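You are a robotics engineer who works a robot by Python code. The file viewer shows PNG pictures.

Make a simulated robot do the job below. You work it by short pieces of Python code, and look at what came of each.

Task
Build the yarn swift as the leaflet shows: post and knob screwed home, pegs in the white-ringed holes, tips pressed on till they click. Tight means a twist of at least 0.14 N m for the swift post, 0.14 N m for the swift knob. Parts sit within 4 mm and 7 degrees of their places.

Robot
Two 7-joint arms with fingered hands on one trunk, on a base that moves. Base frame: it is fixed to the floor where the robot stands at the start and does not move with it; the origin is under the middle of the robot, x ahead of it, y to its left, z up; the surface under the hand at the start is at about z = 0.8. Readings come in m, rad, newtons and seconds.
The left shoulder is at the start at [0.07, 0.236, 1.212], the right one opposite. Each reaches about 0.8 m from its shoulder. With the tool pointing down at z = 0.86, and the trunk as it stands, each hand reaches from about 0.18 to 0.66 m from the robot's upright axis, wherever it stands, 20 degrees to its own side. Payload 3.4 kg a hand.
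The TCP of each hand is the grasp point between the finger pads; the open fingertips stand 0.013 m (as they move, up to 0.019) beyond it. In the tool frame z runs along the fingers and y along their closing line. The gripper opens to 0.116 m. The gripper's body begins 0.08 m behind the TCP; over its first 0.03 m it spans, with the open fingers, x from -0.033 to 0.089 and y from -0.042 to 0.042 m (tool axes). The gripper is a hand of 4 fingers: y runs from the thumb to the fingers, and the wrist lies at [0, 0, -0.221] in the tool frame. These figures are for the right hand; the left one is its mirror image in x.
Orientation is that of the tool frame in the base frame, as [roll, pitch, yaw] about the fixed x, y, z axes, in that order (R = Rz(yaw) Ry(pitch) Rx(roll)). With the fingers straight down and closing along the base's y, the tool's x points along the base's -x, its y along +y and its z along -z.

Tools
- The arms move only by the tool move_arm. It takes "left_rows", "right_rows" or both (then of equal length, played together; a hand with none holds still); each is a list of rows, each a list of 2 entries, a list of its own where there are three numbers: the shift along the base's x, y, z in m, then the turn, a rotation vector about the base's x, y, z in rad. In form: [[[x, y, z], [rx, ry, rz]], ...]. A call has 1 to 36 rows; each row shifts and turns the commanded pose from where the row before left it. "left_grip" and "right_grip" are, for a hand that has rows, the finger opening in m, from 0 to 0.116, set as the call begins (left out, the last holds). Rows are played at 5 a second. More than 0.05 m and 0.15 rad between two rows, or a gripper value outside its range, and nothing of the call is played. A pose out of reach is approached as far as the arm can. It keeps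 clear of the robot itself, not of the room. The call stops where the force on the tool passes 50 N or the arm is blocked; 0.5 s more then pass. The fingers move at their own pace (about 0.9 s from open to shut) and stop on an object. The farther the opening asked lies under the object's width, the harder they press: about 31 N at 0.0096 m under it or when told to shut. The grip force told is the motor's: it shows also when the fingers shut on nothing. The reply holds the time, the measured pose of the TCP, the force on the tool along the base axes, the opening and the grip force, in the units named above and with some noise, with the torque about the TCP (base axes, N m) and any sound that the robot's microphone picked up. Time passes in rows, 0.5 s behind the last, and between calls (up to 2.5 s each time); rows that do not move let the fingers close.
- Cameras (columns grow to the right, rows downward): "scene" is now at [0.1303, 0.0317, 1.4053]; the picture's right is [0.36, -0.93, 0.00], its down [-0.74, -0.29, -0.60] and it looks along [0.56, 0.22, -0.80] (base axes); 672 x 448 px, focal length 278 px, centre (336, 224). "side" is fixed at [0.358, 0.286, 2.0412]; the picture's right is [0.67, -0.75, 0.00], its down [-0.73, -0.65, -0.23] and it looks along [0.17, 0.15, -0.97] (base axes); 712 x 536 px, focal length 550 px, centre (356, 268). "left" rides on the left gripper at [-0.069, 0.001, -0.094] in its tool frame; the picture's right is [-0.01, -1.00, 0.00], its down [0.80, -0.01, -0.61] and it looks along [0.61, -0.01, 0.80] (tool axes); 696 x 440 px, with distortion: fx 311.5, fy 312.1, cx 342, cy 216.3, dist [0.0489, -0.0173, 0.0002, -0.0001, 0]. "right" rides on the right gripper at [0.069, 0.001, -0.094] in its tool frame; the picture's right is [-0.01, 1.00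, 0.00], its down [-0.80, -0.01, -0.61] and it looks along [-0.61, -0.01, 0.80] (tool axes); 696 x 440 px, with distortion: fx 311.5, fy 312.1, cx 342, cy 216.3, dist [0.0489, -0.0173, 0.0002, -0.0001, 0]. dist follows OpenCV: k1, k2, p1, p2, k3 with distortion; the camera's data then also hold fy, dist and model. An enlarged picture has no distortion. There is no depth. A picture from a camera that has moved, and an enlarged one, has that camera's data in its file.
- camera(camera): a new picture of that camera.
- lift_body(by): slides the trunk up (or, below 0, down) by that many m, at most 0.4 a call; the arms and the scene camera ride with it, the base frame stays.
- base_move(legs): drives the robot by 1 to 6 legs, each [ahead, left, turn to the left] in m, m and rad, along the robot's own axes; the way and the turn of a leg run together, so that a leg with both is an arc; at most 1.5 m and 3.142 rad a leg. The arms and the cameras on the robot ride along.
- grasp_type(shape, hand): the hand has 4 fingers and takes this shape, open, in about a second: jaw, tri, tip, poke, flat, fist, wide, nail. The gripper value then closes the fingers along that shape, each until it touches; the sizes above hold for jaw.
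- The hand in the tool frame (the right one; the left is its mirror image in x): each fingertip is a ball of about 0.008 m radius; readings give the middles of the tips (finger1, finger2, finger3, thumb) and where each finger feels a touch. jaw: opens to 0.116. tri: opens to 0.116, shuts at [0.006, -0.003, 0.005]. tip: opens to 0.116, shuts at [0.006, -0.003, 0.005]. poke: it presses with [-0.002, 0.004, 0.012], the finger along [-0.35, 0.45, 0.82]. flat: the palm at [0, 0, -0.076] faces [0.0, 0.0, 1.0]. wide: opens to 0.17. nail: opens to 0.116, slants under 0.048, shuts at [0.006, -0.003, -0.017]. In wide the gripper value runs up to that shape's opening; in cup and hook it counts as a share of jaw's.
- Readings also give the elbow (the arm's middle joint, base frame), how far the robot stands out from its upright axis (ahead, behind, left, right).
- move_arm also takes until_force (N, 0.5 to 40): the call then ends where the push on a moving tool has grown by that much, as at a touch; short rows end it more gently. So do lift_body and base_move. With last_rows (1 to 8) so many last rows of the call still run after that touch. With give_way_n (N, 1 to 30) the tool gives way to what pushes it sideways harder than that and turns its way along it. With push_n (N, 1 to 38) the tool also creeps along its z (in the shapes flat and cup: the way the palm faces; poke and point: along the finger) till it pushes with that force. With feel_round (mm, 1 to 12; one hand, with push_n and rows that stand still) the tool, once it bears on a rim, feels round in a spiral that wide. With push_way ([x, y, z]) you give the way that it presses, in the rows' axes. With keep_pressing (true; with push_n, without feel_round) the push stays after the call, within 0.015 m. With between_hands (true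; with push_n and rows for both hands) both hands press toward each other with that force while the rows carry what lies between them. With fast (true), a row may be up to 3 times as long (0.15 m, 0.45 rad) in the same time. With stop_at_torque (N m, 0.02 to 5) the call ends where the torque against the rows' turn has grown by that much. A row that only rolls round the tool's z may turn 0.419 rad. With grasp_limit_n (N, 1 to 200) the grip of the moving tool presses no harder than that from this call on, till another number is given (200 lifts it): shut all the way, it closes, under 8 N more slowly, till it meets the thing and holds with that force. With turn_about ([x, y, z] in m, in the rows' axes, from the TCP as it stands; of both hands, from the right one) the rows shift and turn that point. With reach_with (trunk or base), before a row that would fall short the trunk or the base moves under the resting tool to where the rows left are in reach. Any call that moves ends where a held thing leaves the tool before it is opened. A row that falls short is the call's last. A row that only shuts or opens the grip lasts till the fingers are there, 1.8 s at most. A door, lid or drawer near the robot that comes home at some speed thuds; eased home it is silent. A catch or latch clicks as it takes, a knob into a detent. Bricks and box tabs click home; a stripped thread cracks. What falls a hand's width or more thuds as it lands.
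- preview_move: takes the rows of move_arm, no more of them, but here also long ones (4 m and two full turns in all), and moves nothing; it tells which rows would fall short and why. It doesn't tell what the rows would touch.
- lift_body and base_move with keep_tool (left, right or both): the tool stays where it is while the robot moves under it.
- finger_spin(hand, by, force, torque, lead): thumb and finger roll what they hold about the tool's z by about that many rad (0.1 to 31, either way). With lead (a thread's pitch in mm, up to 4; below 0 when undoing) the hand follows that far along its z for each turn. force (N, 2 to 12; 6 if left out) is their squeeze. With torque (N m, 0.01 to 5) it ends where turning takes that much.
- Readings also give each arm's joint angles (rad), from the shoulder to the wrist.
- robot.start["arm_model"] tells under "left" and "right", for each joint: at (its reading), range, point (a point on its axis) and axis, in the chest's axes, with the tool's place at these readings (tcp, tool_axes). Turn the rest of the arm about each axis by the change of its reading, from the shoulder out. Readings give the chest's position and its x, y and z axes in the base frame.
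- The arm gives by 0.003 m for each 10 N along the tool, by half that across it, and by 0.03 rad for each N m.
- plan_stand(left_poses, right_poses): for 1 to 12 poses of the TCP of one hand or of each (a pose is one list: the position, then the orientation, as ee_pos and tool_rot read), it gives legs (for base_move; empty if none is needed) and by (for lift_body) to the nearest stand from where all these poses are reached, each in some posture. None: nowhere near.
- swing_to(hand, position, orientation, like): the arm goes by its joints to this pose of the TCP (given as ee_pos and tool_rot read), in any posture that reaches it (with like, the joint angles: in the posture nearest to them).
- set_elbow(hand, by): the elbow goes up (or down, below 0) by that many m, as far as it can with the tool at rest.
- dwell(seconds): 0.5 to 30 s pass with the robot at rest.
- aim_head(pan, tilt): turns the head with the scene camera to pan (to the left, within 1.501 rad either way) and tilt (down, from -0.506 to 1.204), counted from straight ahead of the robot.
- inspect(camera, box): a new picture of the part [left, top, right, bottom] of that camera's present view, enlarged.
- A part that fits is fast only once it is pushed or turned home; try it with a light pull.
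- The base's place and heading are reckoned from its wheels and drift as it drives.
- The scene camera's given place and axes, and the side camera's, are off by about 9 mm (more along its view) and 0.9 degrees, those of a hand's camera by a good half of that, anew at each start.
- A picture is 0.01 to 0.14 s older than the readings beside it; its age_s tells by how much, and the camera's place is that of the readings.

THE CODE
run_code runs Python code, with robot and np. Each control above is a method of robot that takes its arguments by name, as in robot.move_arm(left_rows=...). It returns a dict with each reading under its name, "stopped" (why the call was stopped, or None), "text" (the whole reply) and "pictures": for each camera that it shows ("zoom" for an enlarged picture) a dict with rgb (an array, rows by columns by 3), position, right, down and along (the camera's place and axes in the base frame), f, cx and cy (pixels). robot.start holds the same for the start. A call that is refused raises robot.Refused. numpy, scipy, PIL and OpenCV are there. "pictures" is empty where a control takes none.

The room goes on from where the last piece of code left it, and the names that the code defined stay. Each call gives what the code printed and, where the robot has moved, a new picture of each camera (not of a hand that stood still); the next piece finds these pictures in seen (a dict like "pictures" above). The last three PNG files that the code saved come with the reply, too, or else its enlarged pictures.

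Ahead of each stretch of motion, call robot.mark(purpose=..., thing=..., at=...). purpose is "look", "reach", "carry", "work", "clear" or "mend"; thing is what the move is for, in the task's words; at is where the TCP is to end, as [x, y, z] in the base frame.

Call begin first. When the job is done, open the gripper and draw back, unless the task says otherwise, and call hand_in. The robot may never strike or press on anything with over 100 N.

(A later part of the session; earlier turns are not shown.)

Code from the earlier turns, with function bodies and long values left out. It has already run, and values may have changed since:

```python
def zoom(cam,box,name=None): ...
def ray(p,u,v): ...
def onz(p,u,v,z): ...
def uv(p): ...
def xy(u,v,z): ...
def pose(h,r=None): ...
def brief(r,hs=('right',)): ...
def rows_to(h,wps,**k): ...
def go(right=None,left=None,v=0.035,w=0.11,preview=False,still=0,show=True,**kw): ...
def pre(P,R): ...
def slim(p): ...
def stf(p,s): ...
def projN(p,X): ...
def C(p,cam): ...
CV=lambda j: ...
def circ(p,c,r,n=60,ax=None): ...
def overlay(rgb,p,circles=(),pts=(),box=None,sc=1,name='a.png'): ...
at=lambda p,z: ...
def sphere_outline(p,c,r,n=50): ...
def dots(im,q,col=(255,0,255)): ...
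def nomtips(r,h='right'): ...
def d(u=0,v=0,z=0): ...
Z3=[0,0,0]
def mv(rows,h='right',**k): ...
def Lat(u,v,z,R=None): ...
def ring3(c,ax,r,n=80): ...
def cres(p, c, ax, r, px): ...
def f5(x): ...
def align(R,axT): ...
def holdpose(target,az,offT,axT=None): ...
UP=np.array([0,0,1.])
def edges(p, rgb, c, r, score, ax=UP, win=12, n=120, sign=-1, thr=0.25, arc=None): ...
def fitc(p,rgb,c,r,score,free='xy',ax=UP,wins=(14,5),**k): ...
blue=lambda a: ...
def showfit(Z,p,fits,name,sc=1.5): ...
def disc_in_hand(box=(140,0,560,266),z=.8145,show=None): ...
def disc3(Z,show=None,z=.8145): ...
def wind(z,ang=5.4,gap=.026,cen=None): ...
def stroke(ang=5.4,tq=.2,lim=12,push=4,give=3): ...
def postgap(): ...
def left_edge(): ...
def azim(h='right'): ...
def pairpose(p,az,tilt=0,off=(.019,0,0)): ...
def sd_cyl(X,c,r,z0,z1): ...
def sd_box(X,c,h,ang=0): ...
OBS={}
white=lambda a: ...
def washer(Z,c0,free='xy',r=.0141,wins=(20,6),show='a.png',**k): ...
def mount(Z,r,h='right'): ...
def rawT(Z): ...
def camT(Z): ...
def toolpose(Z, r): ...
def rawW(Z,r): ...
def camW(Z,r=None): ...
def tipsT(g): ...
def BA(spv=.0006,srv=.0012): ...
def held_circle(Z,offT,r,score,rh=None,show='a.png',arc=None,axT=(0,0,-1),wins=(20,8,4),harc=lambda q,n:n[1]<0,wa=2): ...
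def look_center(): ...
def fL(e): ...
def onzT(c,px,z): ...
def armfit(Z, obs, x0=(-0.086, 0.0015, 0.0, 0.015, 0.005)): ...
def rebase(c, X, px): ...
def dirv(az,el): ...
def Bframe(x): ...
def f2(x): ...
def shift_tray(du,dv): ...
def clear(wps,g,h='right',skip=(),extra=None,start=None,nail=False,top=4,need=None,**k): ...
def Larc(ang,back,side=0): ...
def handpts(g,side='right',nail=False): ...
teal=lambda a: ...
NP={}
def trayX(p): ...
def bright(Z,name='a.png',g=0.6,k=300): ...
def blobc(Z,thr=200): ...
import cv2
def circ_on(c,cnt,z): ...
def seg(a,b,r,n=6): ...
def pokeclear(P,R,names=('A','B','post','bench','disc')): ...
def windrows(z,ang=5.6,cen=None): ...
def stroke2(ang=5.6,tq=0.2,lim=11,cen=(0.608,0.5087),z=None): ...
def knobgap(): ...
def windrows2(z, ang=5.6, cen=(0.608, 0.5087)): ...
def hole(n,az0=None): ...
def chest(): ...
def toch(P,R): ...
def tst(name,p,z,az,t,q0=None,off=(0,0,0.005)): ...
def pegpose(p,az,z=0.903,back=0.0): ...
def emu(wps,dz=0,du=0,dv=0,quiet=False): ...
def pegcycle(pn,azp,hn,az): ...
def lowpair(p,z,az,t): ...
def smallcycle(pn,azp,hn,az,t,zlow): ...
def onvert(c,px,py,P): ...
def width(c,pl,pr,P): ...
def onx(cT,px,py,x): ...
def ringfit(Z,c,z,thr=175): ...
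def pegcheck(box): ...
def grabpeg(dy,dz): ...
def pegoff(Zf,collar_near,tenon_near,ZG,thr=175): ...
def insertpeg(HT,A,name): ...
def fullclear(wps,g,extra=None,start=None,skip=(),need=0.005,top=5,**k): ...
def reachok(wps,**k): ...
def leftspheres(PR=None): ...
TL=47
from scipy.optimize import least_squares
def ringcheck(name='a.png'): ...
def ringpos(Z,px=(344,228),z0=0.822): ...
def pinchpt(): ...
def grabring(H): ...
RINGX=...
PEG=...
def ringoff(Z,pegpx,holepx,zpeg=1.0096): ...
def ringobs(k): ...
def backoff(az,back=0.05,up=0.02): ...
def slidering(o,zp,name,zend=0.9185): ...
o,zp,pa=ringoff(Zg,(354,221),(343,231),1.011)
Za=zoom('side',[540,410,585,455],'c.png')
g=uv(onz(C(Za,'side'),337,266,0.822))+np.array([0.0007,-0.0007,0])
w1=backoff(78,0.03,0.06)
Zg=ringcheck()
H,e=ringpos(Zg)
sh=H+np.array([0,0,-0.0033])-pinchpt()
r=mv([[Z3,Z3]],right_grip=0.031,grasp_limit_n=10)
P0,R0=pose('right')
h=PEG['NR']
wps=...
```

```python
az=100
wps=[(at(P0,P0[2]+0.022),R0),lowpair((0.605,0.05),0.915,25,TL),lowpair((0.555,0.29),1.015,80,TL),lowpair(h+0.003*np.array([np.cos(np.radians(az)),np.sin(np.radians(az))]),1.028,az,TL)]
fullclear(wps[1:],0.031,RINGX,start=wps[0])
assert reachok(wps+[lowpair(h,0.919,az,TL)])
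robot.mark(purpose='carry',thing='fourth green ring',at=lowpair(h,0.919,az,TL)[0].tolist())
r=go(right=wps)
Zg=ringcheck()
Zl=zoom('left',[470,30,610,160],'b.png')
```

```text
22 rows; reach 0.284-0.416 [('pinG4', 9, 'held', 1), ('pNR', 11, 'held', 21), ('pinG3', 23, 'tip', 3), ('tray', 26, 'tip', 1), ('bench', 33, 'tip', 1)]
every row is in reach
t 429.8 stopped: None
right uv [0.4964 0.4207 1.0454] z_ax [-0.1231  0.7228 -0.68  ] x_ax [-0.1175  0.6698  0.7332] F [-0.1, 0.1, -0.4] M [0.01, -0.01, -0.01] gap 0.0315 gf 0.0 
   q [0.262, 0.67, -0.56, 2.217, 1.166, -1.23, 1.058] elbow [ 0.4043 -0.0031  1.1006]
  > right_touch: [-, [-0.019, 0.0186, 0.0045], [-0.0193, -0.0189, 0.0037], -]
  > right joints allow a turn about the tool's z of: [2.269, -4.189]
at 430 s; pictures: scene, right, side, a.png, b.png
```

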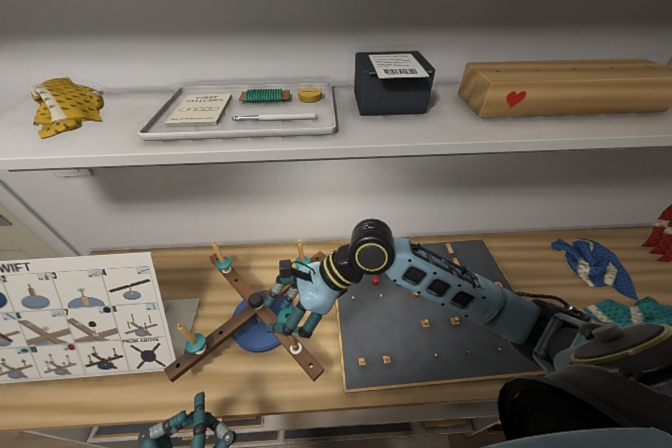

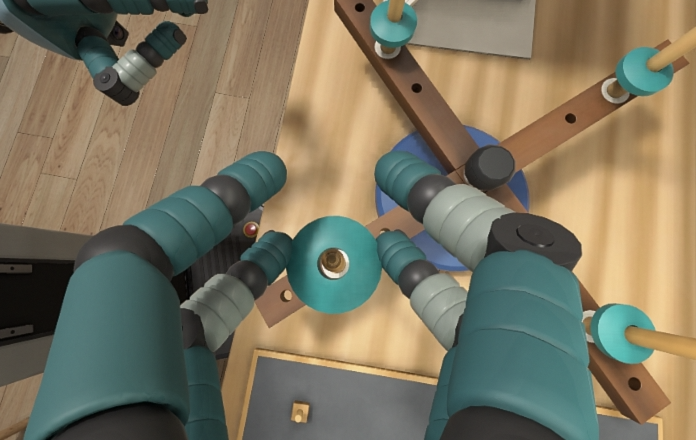

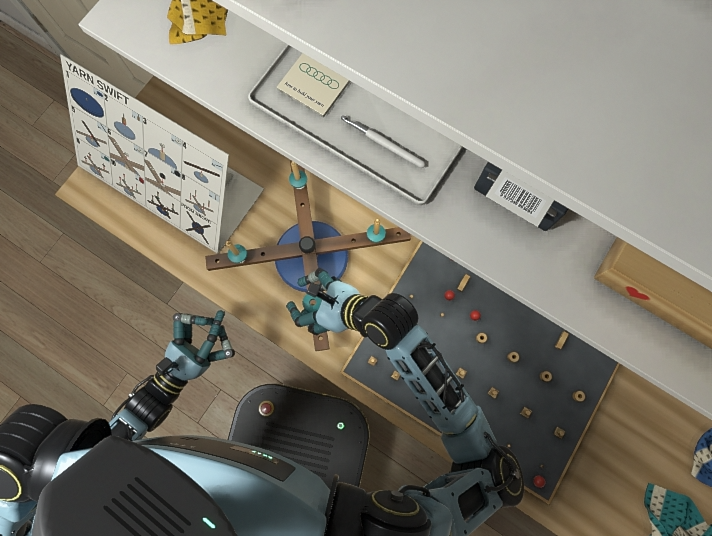

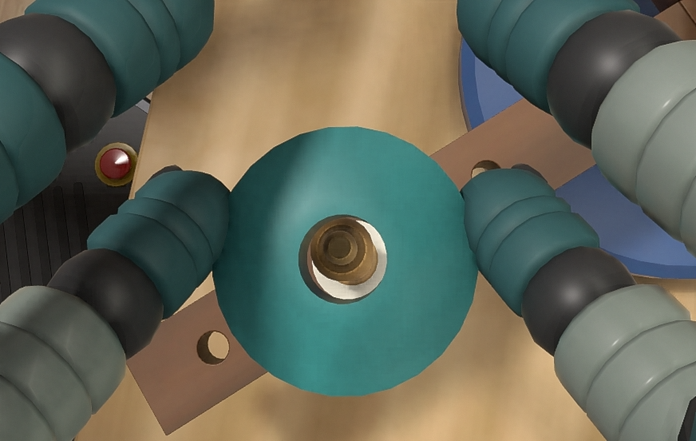

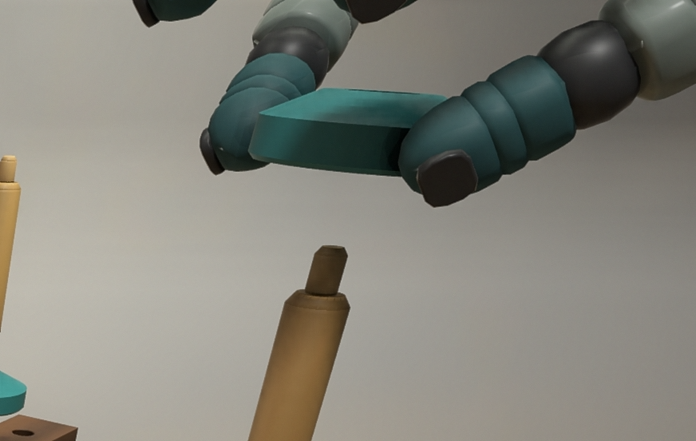

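```python
o,zp,pa=ringoff(Zg,(339,246),(343,260),1.011)
r=slidering(o,zp,'fourth green ring',0.920)
Zg=ringcheck()
Zs=zoom('scene',[260,300,335,385],'c.png')
```

```text
peg [0.4965 0.4094 1.011 ] hole [0.4985 0.4069 1.0364] pinch [0.4981 0.4112 1.0284]
t 434.8 stopped: None
right uv [0.493  0.4241 0.9365] z_ax [-0.1231  0.7228 -0.68  ] x_ax [-0.1175  0.6698  0.7332] F [0.3, 0.6, -0.8] M [0.02, 0.03, -0.02] gap 0.0317 gf 0.0 
   q [0.126, 0.632, -0.656, 1.986, 1.101, -1.007, 0.812] elbow [ 0.3727 -0.0046  1.0802]
  > right_touch: [-, [-0.0189, 0.0185, 0.0042], [-0.0188, -0.0192, 0.0038], -]
  > right joints allow a turn about the tool's z of: [2.618, -4.014]
pinch [0.4947 0.4146 0.9195]
at 435 s; pictures: scene, right, side, a.png, c.png
```

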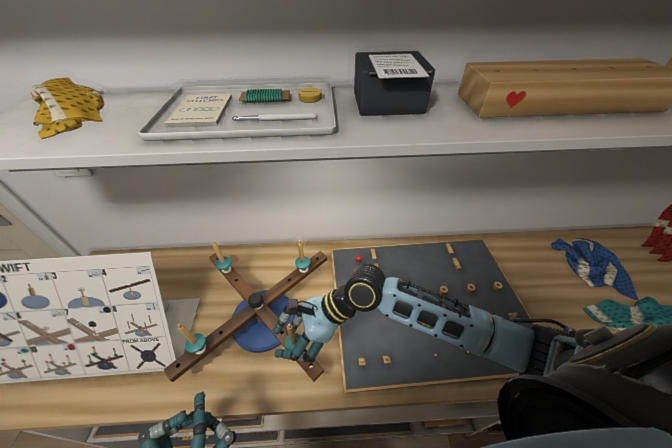

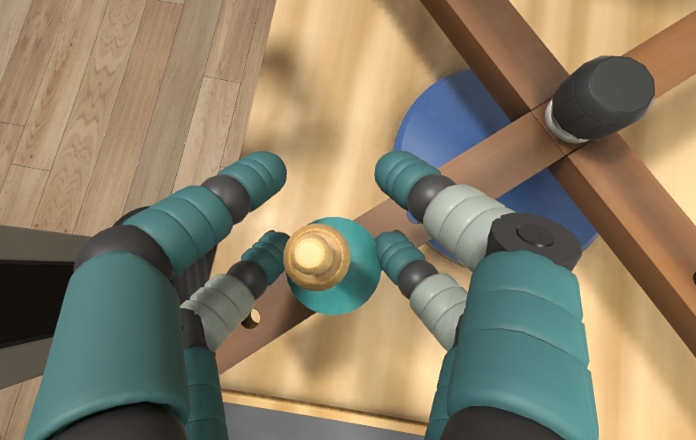

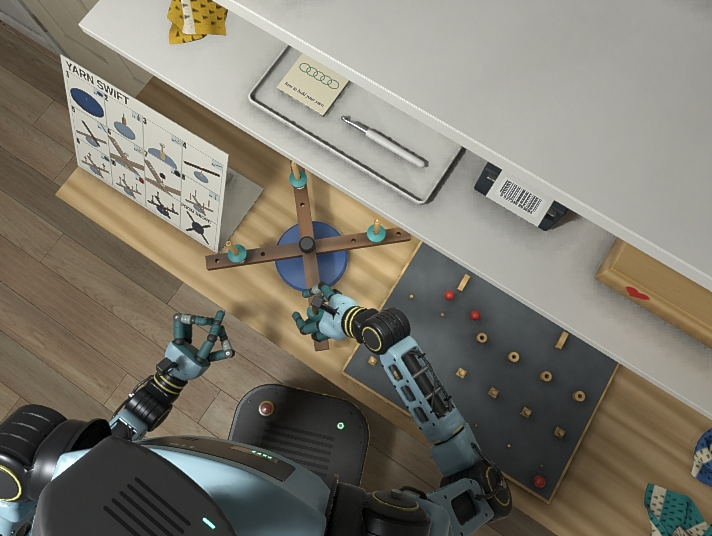

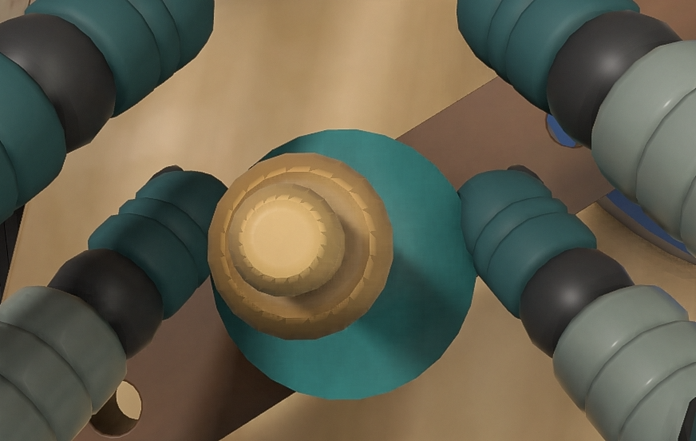

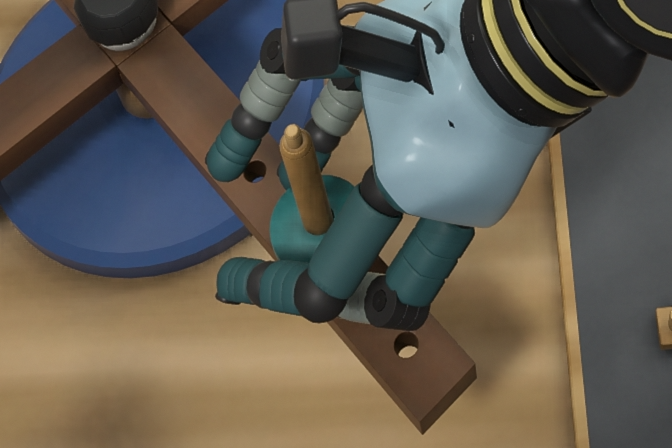

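```python
Zl=zoom('left',[530,185,615,232],'a.png')
Zs=zoom('scene',[345,245,415,292],'b.png')
Zk=zoom('right',[520,40,670,160],'c.png'); bright(Zk,'c.png',0.7,280)
```

```text
at 435 s; pictures: a.png, b.png, c.png
```

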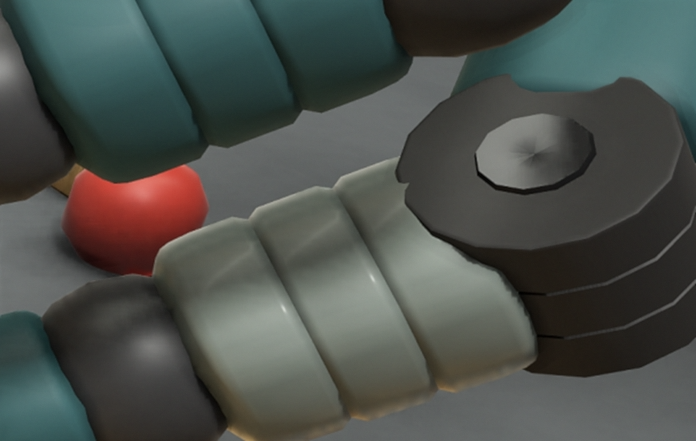

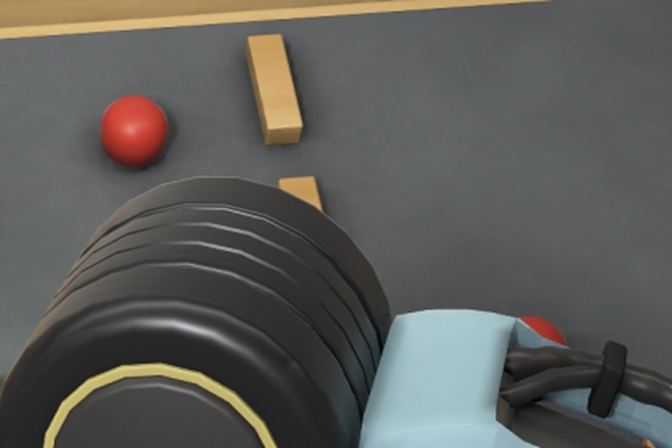

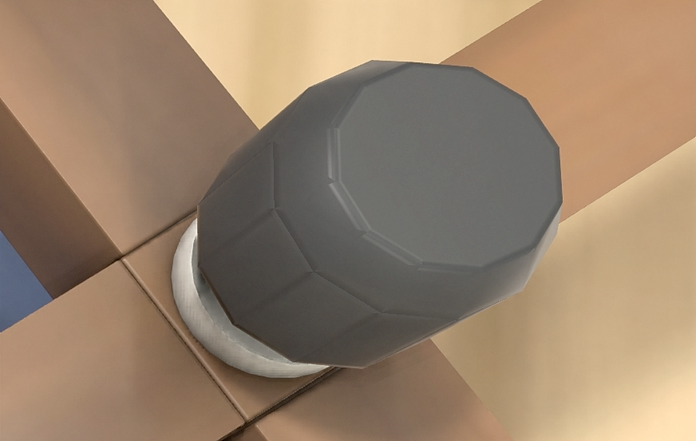

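```python
w1=backoff(100,0.05,0.012)
robot.mark(purpose='clear',thing='fourth green ring',at=w1[0].tolist())
r=mv([[Z3,Z3]],right_grip=0.054)
PEG['NR']=np.array([0.4958,0.409]); ringobs('NR')
g=NP['T3']
print(OBS['T3'],OBS['T2'],OBS['T1'],OBS['T4'],OBS['t2'],OBS['cupP1'])
wps=[w1,lowpair((0.58,0.24),0.915,70,TL),lowpair(g,0.865,28,TL),lowpair(g,0.8215,25,TL)]
fullclear(wps[:2],0.054,need=0.003)
fullclear(wps[2:],0.04,start=wps[1],need=0.003)
assert reachok(wps)
```

```text
t 436.3 stopped: None
right uv [0.4926 0.4244 0.9366] z_ax [-0.1231  0.7228 -0.68  ] x_ax [-0.1175  0.6698  0.7332] F [-0.8, -1.0, -0.2] M [0.03, 0.01, -0.02] gap 0.0516 gf 0.0 
   q [0.126, 0.63, -0.658, 1.988, 1.1, -1.007, 0.813] elbow [ 0.3727 -0.0046  1.0802]
  > left_mean force: [0.09, -0.14, 0.05]
  > right_mean force: [0.06, 0.0, -0.1]
  > right joints allow a turn about the tool's z of: [2.618, -4.014]
('c', array([0.6926, 0.1203, 0.8176]), 0.011, 0.8, 0.829) ('c', array([0.701 , 0.1922, 0.8173]), 0.011, 0.8, 0.829) ('c', array([0.7846, 0.2312, 0.8175]), 0.011, 0.8, 0.829) ('c', array([ 0.4615, -0.1694,  0.8173]), 0.011, 0.8, 0.829) ('c', array([0.654 , 0.1835, 0.8166]), 0.004, 0.8, 0.817) ('c', array([0.656 , 0.0847, 0.9407]), 0.011, 0.8, 0.823)
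9 rows; reach 0.328-0.364 [('rNR', 6, 'tip', 1), ('pNR', 19, 'tip', 2), ('B', 24, 'tip', 1), ('knob', 85, 'tip', 1), ('q1', 94, 'tip', 7)]
10 rows; reach 0.344-0.431 [('tray', 6, 'tip', 10), ('T3', 9, 'tip', 10), ('bench', 13, 'tip', 10), ('cupP1', 24, 'finger', 10), ('T2', 24, 'tip', 10)]
every row is in reach
at 437 s; pictures: scene, right, side
```

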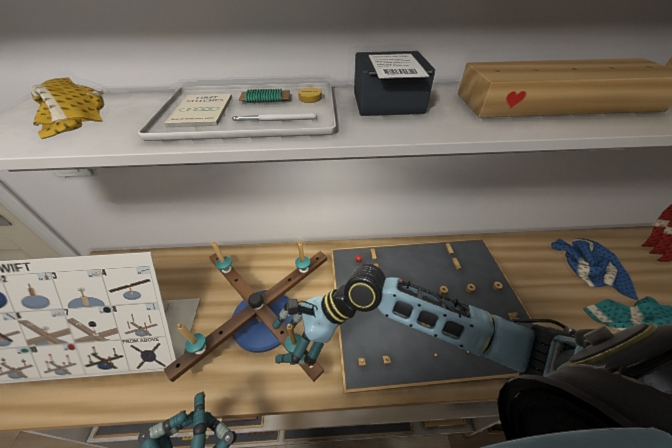

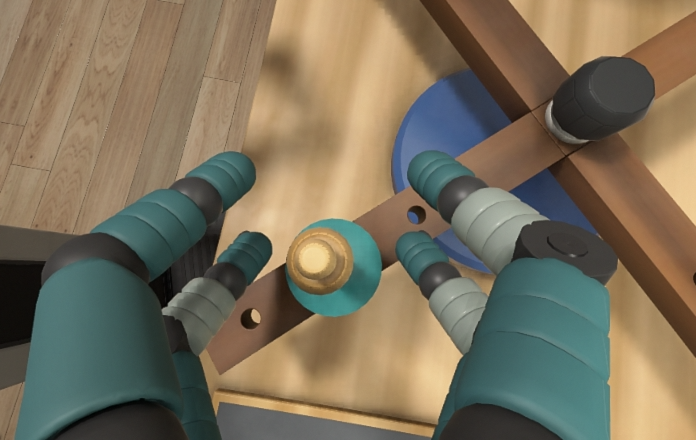

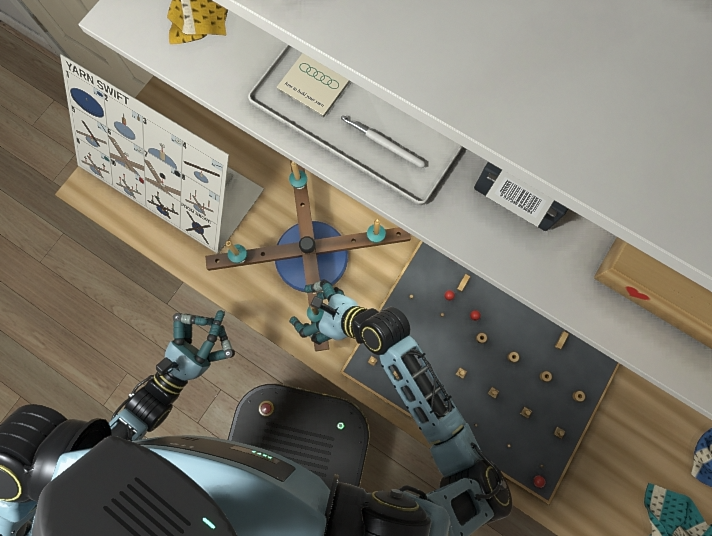

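```python
wps=[w1,lowpair((0.58,0.24),0.915,76,TL),lowpair(g,0.865,43,TL),lowpair(g,0.8225,40,TL)]
fullclear(wps,0.052,need=0.003)
assert reachok(wps)
robot.mark(purpose='reach',thing='first red tip',at=wps[-1][0].tolist())
r=go(right=wps)
Zg=ringcheck()
Zl=zoom('left',[565,180,625,232],'b.png')
Zr_=zoom('right',[200,60,320,170],'c.png')
```

```text
15 rows; reach 0.337-0.451 [('rNR', 5, 'tip', 1), ('tray', 8, 'tip', 15), ('bench', 15, 'tip', 15), ('T3', 15, 'tip', 15), ('pNR', 18, 'tip', 2)]
every row is in reach
t 440.4 stopped: None
right uv [0.7    0.1248 0.8401] z_ax [ 0.5557  0.471  -0.6851] x_ax [0.526  0.439  0.7284] F [0.6, 0.0, -0.1] M [0.01, 0.0, -0.02] gap 0.0535 gf 0.1 
   q [-0.272, 0.848, -0.154, 1.564, 1.265, -0.417, 0.988] elbow [ 0.3225 -0.0799  1.1254]
  > right joints allow a turn about the tool's z of: [2.793, -6.283]
at 440 s; pictures: scene, right, side, a.png, b.png, c.png
```

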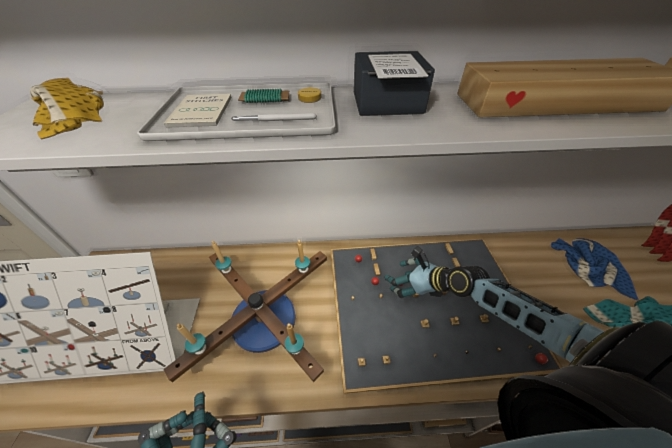

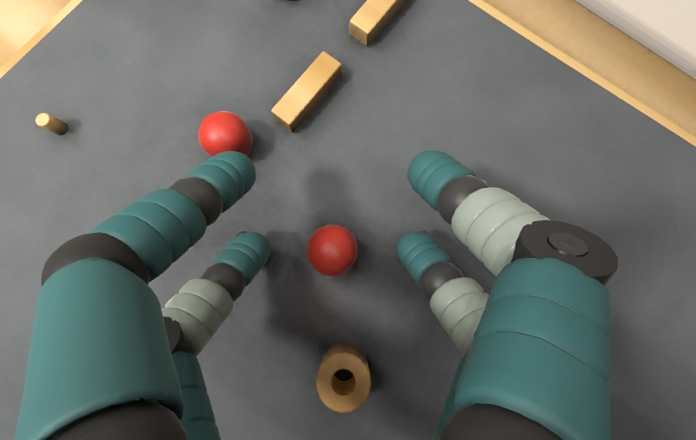

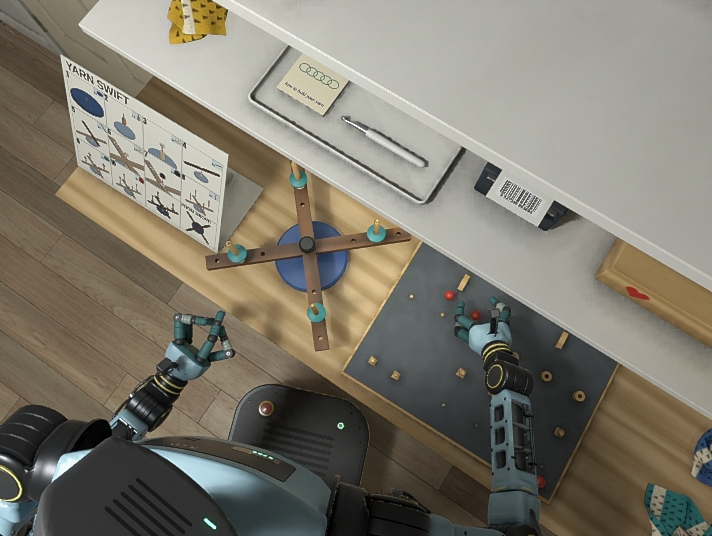

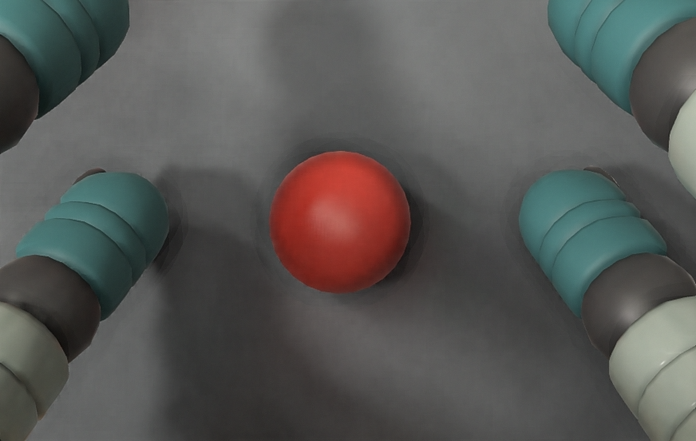

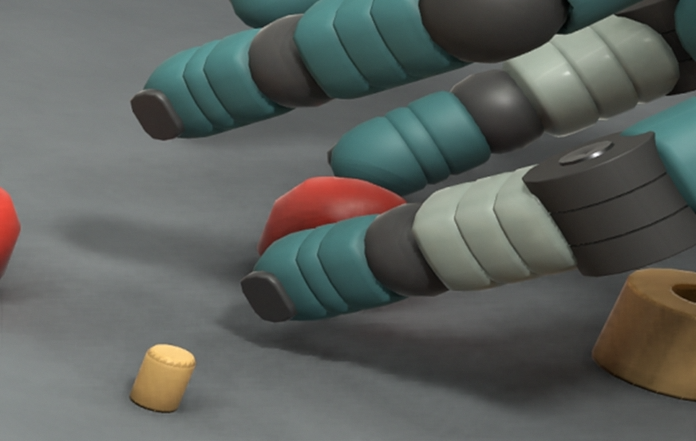

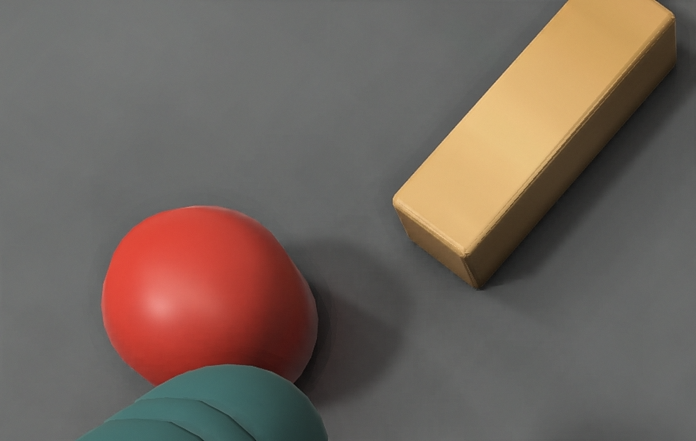

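```python
Zl=zoom('left',[526,192,566,224],'b.png')
def red(rgb):
    a=rgb.astype(float); return (a[...,0]-np.maximum(a[...,1],a[...,2]))/(a.sum(-1)+30)*300
def ballcen(Z):
    a=Z['rgb'].astype(float); m=((a[...,0]>1.45*a[...,1]+3)&(a[...,0]>1.45*a[...,2]+3)&(a[...,0]>25)).astype(np.uint8)
    m=cv2.morphologyEx(m,cv2.MORPH_OPEN,np.ones((3,3),np.uint8))
    cs=cv2.findContours(m,cv2.RETR_EXTERNAL,cv2.CHAIN_APPROX_NONE)[0]; cnt=max(cs,key=cv2.contourArea)
    return cv2.convexHull(cnt)[:,0,:].astype(float)
def ballpos(Z,z):
    c=camW(Z); hull=ballcen(Z); X=np.array([onz(c,*p,z)[:2] for p in hull])
    s=least_squares(lambda a:np.linalg.norm(X-a[:2],axis=1)-a[2],np.r_[X.mean(0),0.011],loss='cauchy',f_scale=0.0002).x
    return np.r_[s[:2],z],s[2]
for z in (0.8175,0.8205): 
    B_,rb=ballpos(Zg,z); print(np.round(uv(B_),4),round(rb,5))
print(np.round(uv(pinchpt()),4))
cl=C(Zl,'left'); T2w=xy(*NP['T2'])
hl=ballcen(Zl); pts=np.array([onvert(cl,*p,T2w) for p in hl]); o,dv=ray(cl,348,220); side=np.cross(dv,UP); side/=np.linalg.norm(side)
mid=(pts@side).mean(); print(np.round(np.c_[(pts@side-((pts@side).max()+(pts@side).min())/2)*1000,(pts[:,2]-0.807)*1000],1).tolist())
```

```text
[0.6926 0.1203 0.8175] 0.0114
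[0.6926 0.1201 0.8205] 0.01115
[0.6925 0.1186 0.8232]
[[-2.3, 22.4], [-0.7, 22.6], [0.3, 22.6], [0.7, 22.6], [1.3, 22.5], [2.4, 22.4], [3.3, 22.2], [3.8, 22.1], [5.5, 21.7], [6.5, 21.2], [7.5, 20.5], [7.9, 20.1], [8.4, 19.3], [9.9, 16.7], [10.6, 15.5], [11.0, 14.1], [11.0, 13.7], [10.9, 11.2], [10.8, 9.1], [10.7, 7.2], [10.3, 5.0], [10.0, 4.0], [9.8, 3.4], [7.6, 0.2], [6.3, -0.9], [5.5, -1.4], [4.8, -1.6], [1.4, -1.9], [-0.3, -1.9], [-2.8, -1.7], [-4.5, -1.5], [-5.0, -1.4], [-5.8, -1.1], [-6.5, -0.4], [-6.9, 0.1], [-8.4, 1.9], [-9.4, 3.1], [-9.6, 3.3], [-9.9, 4.1], [-10.2, 5.4], [-10.7, 8.3], [-10.9, 10.5], [-10.9, 11.4], [-11.0, 13.5], [-11.0, 14.1], [-10.9, 14.7], [-10.6, 15.4], [-9.8, 16.8], [-9.1, 18.0], [-7.6, 20.2], [-7.5, 20.4], [-6.9, 20.8], [-5.9, 21.3]]
at 440 s; pictures: b.png
```

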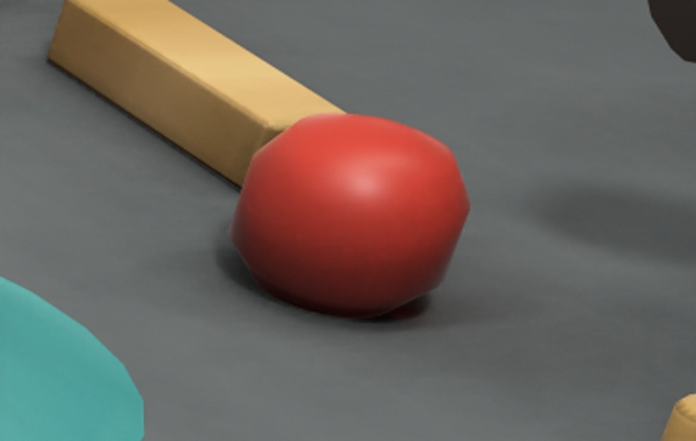

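```python
def balltool(Z,dz):
    # ball centre in the tool frame, taking it dz above the pinch point
    cT=camT(Z); R0=pose('right')[1]; up=R0.T@UP; p0=np.array([-0.019,0,0.005])+dz*up
    def hit(px,py):
        o,dv=ray(cT,px,py); return o+dv*((p0-o)@up)/(dv@up)
    X=np.array([hit(*p) for p in ballcen(Z)]); e1=np.array([0,1.,0]); e2=np.cross(e1,up); e2*=np.sign(e2[2])
    Y=np.c_[(X-p0)@e1,(X-p0)@e2]
    s=least_squares(lambda a:np.linalg.norm(Y-a[:2],axis=1)-a[2],np.r_[Y.mean(0),0.011],loss='cauchy',f_scale=0.0002).x
    print('ball: right %.4f ahead %.4f r %.4f'%tuple(s)); return R0@(s[0]*e1+s[1]*e2),s
zp=pinchpt()[2]
o,s=balltool(Zg,0.8205-zp)
r=mv([[(o+np.array([0,0,0.819-zp])).tolist(),Z3]],right_grip=0.03)
Zg=ringcheck(); o,s=balltool(Zg,0.8205-pinchpt()[2]); print(np.round(uv(pinchpt()),4),r['right_fingertips'])
```

```text
ball: right -0.0009 ahead 0.0009 r 0.0112
t 441.2 stopped: None
right uv [0.6996 0.1268 0.8341] z_ax [ 0.5566  0.4699 -0.6851] x_ax [0.5269 0.4379 0.7284] F [0.5, 0.1, 0.0] M [-0.03, -0.01, -0.03] gap 0.0381 gf 3.2 
   q [-0.264, 0.836, -0.164, 1.548, 1.265, -0.41, 0.976] elbow [ 0.3223 -0.0782  1.1245]
  > right joints allow a turn about the tool's z of: [2.793, -6.283]
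ball: right 0.0006 ahead 0.0002 r 0.0111
[0.6921 0.1206 0.8172] [[0.0181, 0.0264, 0.0047], [-0.019, 0.0257, 0.005], [-0.0193, -0.0268, 0.0041], [0.0188, -0.0266, 0.0034]]
at 441 s; pictures: scene, right, side, a.png
```

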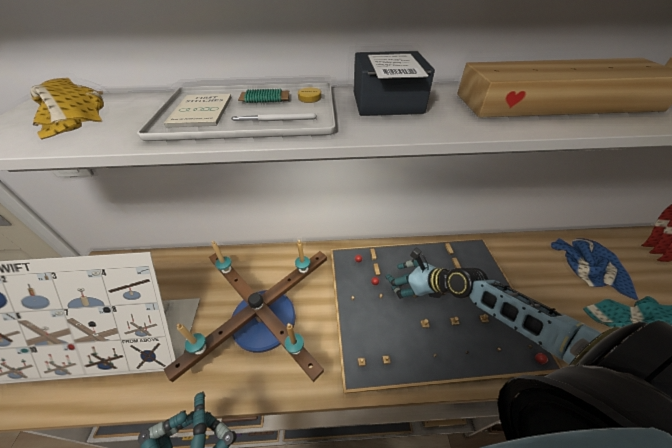

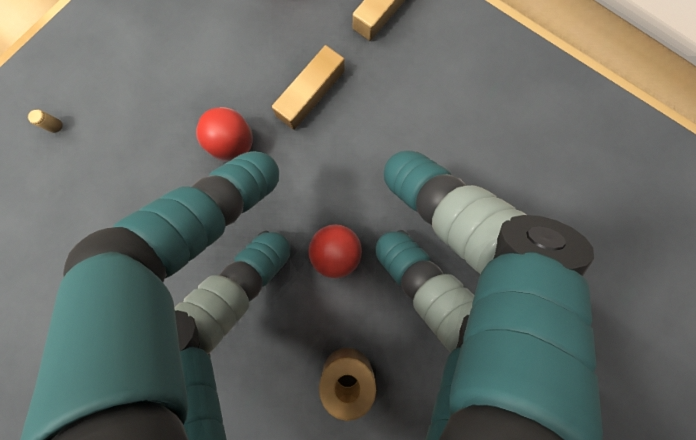

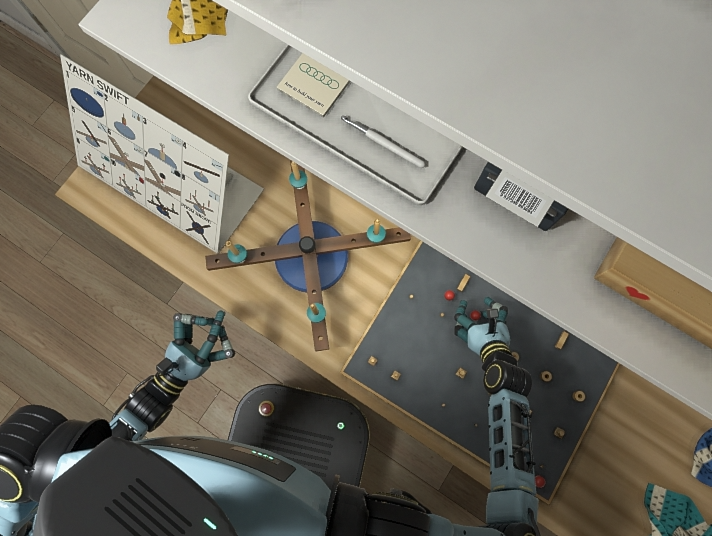

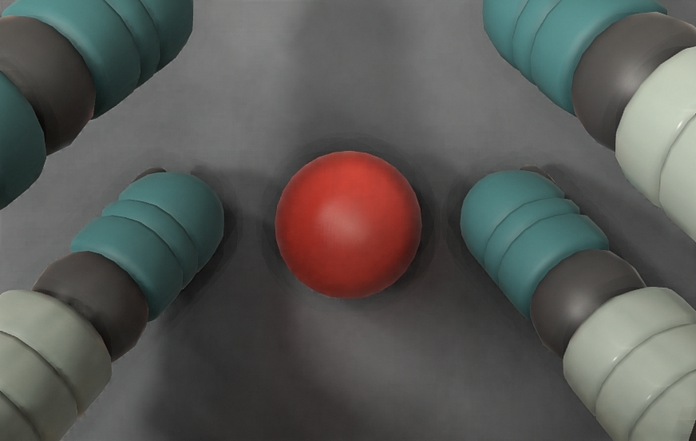

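```python
r=mv([[(o*0.6+np.array([0,0,0.0014])).tolist(),Z3],[Z3,Z3],[Z3,Z3],[Z3,Z3]],right_grip=0.011,grasp_limit_n=25)
Zg=ringcheck(); o,s=balltool(Zg,0.8205-pinchpt()[2]); print(np.round(uv(pinchpt()),4),r['right_fingertips'])
Zl=zoom('left',[565,180,625,232],'b.png')
```

```text
t 442.8 stopped: None
right uv [0.7007 0.1276 0.8356] z_ax [ 0.5557  0.471  -0.6851] x_ax [0.526  0.439  0.7284] F [0.0, -0.7, 0.7] M [0.0, 0.01, -0.01] gap 0.0144 gf 11.8 
   q [-0.264, 0.84, -0.161, 1.552, 1.265, -0.414, 0.979] elbow [ 0.3218 -0.0784  1.1241]
  > left_mean force: [0.05, -0.14, -0.04]
  > right_mean force: [-0.04, 0.17, -0.15]
  > right_touch: [-, [-0.0196, 0.0107, 0.0052], [-0.0187, -0.0098, 0.0034], -]
  > right joints allow a turn about the tool's z of: [2.793, -6.283]
ball: right 0.0002 ahead 0.0003 r 0.0111
[0.6932 0.1214 0.8187] [[0.0192, 0.004, -0.0006], [-0.0197, 0.0164, 0.0033], [-0.0186, -0.0162, 0.0035], [0.0191, -0.0071, 0.0011]]
at 443 s; pictures: scene, right, side, a.png, b.png
```

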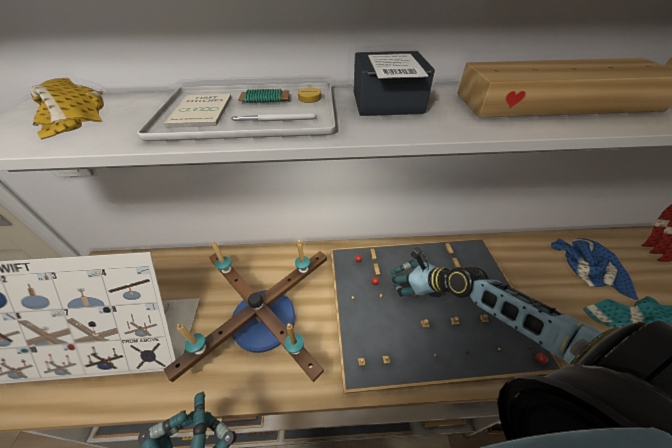

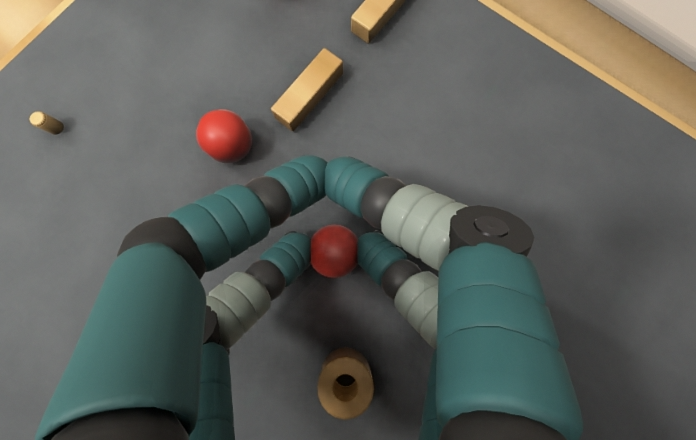

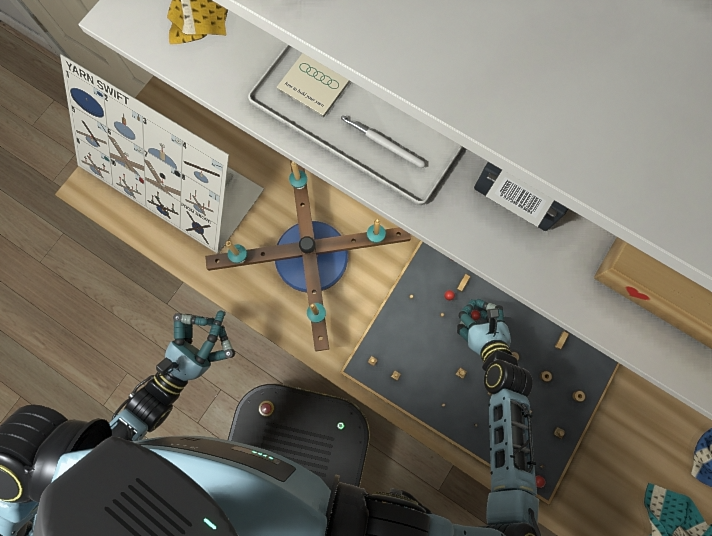

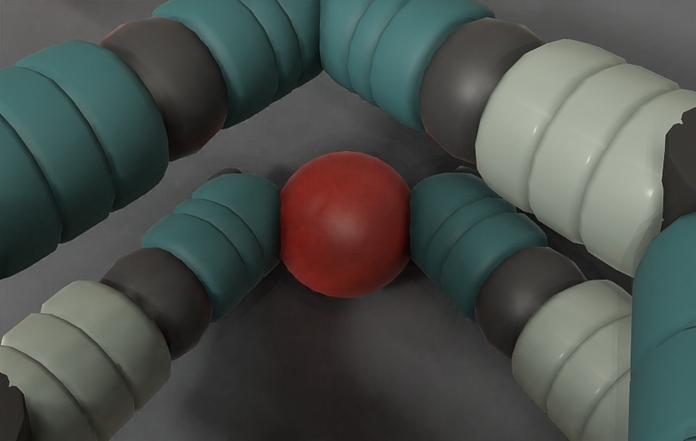

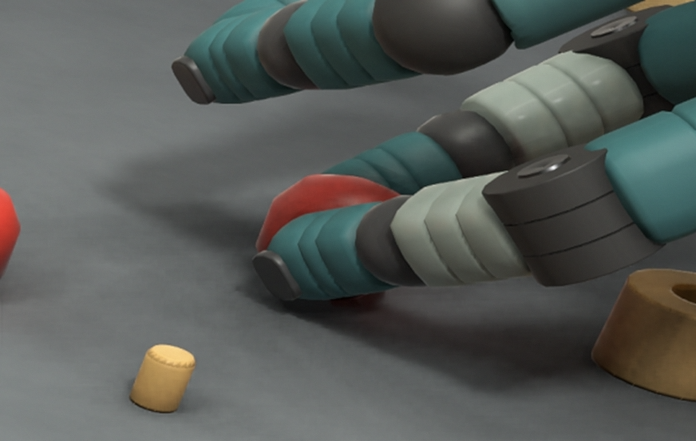

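```python
BALLX=np.array([[-0.019,0,0.005,0.0125]])
def dirv_(az): return np.array([np.cos(np.radians(az)),np.sin(np.radians(az))])
OBS.pop('T3',None)
P0,R0=pose('right'); h=PEG['NR']; az=100
wps=[(at(P0,P0[2]+0.03),R0),lowpair((0.63,0.21),0.94,62,TL),lowpair((0.535,0.32),1.02,90,TL),lowpair(h-0.021*dirv_(az),1.031,az,TL)]
fullclear(wps[1:],0.012,BALLX,start=wps[0])
assert reachok(wps+[lowpair(h,1.025,az,TL),lowpair(h,0.99,az,TL)])
robot.mark(purpose='carry',thing='first red tip',at=lowpair(h,1.012,az,TL)[0].tolist())
r=go(right=wps)
Zg=ringcheck(); o,s=balltool(Zg,0.0018)
Zl=zoom('left',[490,40,590,130],'b.png')
```

```text
14 rows; reach 0.295-0.431 [('pNR', 13, 'held', 14), ('tray', 32, 'held', 1), ('cupP1', 38, 'held', 1), ('bench', 39, 'held', 1), ('T2', 46, 'tip', 1)]
every row is in reach
t 446.5 stopped: None
right uv [0.4979 0.3957 1.0483] z_ax [-0.1215  0.7175 -0.6859] x_ax [-0.1178  0.6757  0.7277] F [-0.2, -0.6, 0.5] M [0.0, 0.0, -0.01] gap 0.0137 gf 10.6 
   q [0.264, 0.82, -0.557, 2.258, 1.267, -1.152, 1.052] elbow [ 0.4106 -0.0358  1.1254]
  > right_touch: [-, [-0.0184, 0.0106, 0.0047], [-0.0179, -0.0098, 0.0037], -]
  > right joints allow a turn about the tool's z of: [2.443, -4.014]
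ball: right 0.0005 ahead 0.0005 r 0.0110
at 447 s; pictures: scene, right, side, a.png, b.png
```

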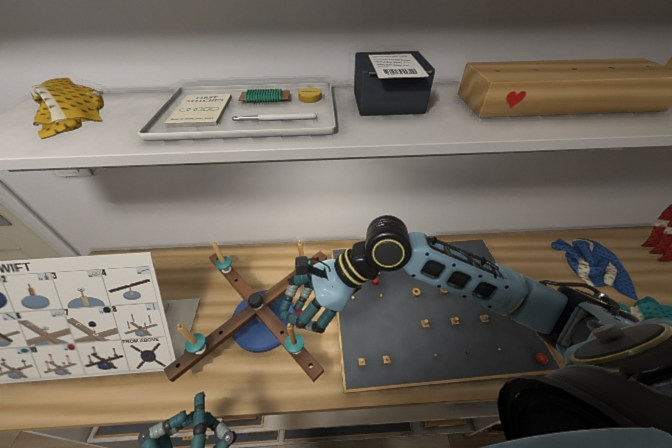

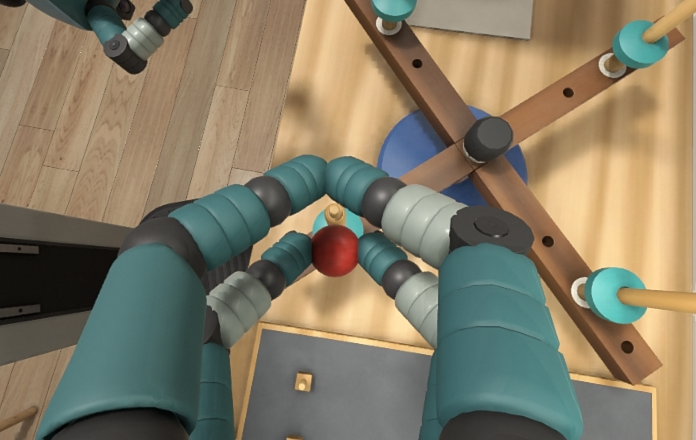

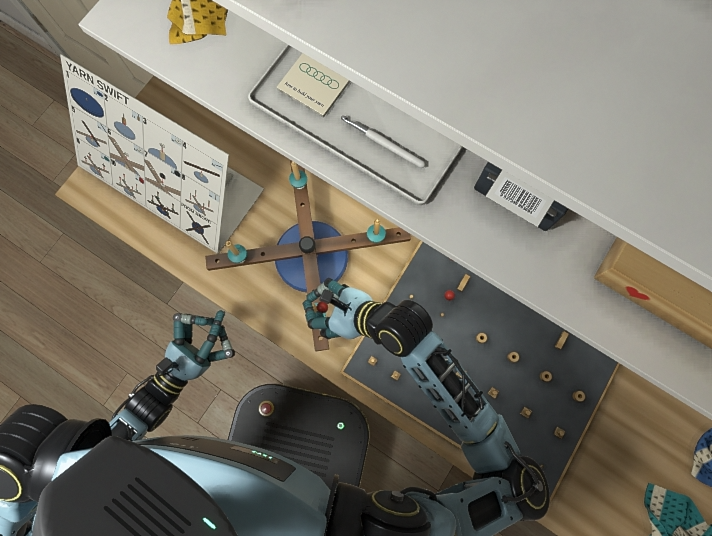

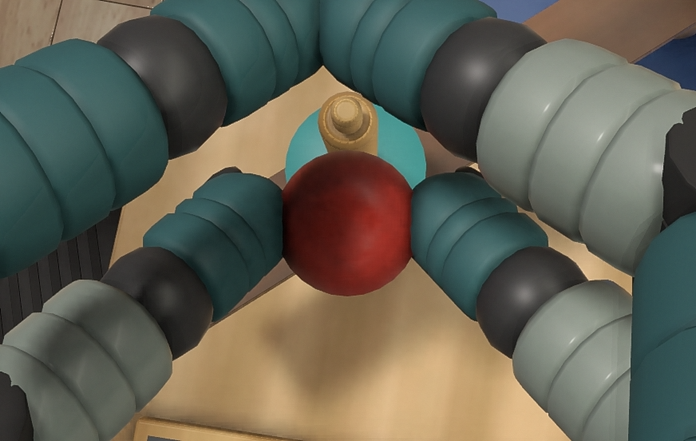

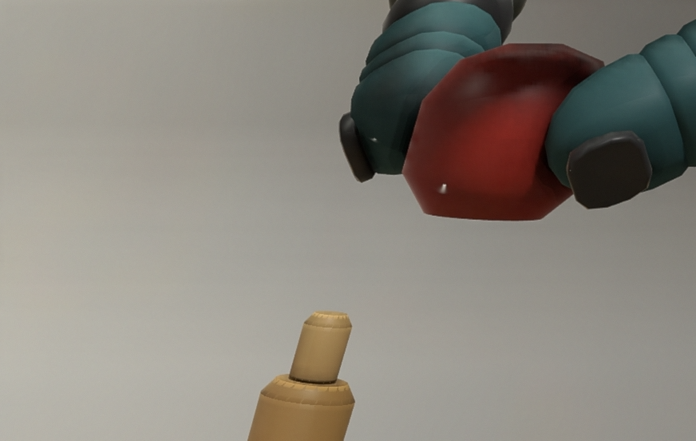

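```python
def tipoffset(Zg,Zl,pinR,pinL,botL):
    c=camW(Zg); cl=C(Zl,'left'); pp=pinchpt(); R0=pose('right')[1]
    o,s=balltool(Zg,0.0018); Bc=pose('right')[0]+R0@np.array([-0.019,0,0.005])+o
    Bc=Bc+(c['position']-(pose('right')[0]+R0@camT(Zg)['position']))
    bot=onvert(cl,*botL,Bc)
    pin=onz(c,*pinR,1.01)
    for _ in range(3):
        zl=onvert(cl,*pinL,pin)[2]; dz=bot[2]-zl; pin=onz(c,*pinR,Bc[2]-0.0115-dz)
    off=pin-Bc; off[2]=0
    o1,d1=ray(cl,*pinL); sd=np.cross(d1,UP); sd/=np.linalg.norm(sd)
    offL=(onvert(cl,*pinL,pin)-bot)@sd
    print('pin',np.round(uv(pin),4),'ball',np.round(uv(Bc),4),'gap %.4f'%dz,'offset uv',np.round(uv(off),4),'across left view: right cam %.4f left cam %.4f'%(off@sd,offL))
    return off,dz,sd,offL
off,dz,sd,offL=tipoffset(Zg,Zl,(345,107),(330,316),(482,213))
```

```text
ball: right 0.0005 ahead 0.0005 r 0.0110
pin [0.4945 0.4095 1.0069] ball [0.4996 0.3872 1.0313] gap 0.0128 offset uv [-0.0051  0.0223  0.    ] across left view: right cam -0.0151 left cam -0.0146
at 447 s; pictures: none, as the robot has not moved
```

```python
def overpin(off,dz,sd,offL,gap=0.0025):
    o=off+sd*0.5*(offL-off@sd); P0,R0=pose('right')
    return go(right=[(P0+o*0.85+np.array([0,0,-(dz-gap)*0.5]),R0),(P0+o+np.array([0,0,-(dz-gap)]),R0)],v=0.012)
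r=overpin(off,dz,sd,offL)
Zl=zoom('left',[500,55,580,130],'a.png')
Zs=zoom('scene',[270,305,310,345],'b.png')
```

```text
t 448.2 stopped: None
right uv [0.4919 0.4189 1.0377] z_ax [-0.1215  0.7175 -0.6859] x_ax [-0.1178  0.6757  0.7277] F [0.0, 0.5, -0.7] M [-0.01, -0.02, -0.02] gap 0.014 gf 10.1 
   q [0.295, 0.744, -0.628, 2.225, 1.185, -1.154, 1.084] elbow [ 0.4111 -0.016   1.1141]
  > right_touch: [-, [-0.0193, 0.0106, 0.0053], [-0.0194, -0.0097, 0.004], -]
  > right joints allow a turn about the tool's z of: [2.443, -4.189]
at 448 s; pictures: scene, right, side, a.png, b.png
```

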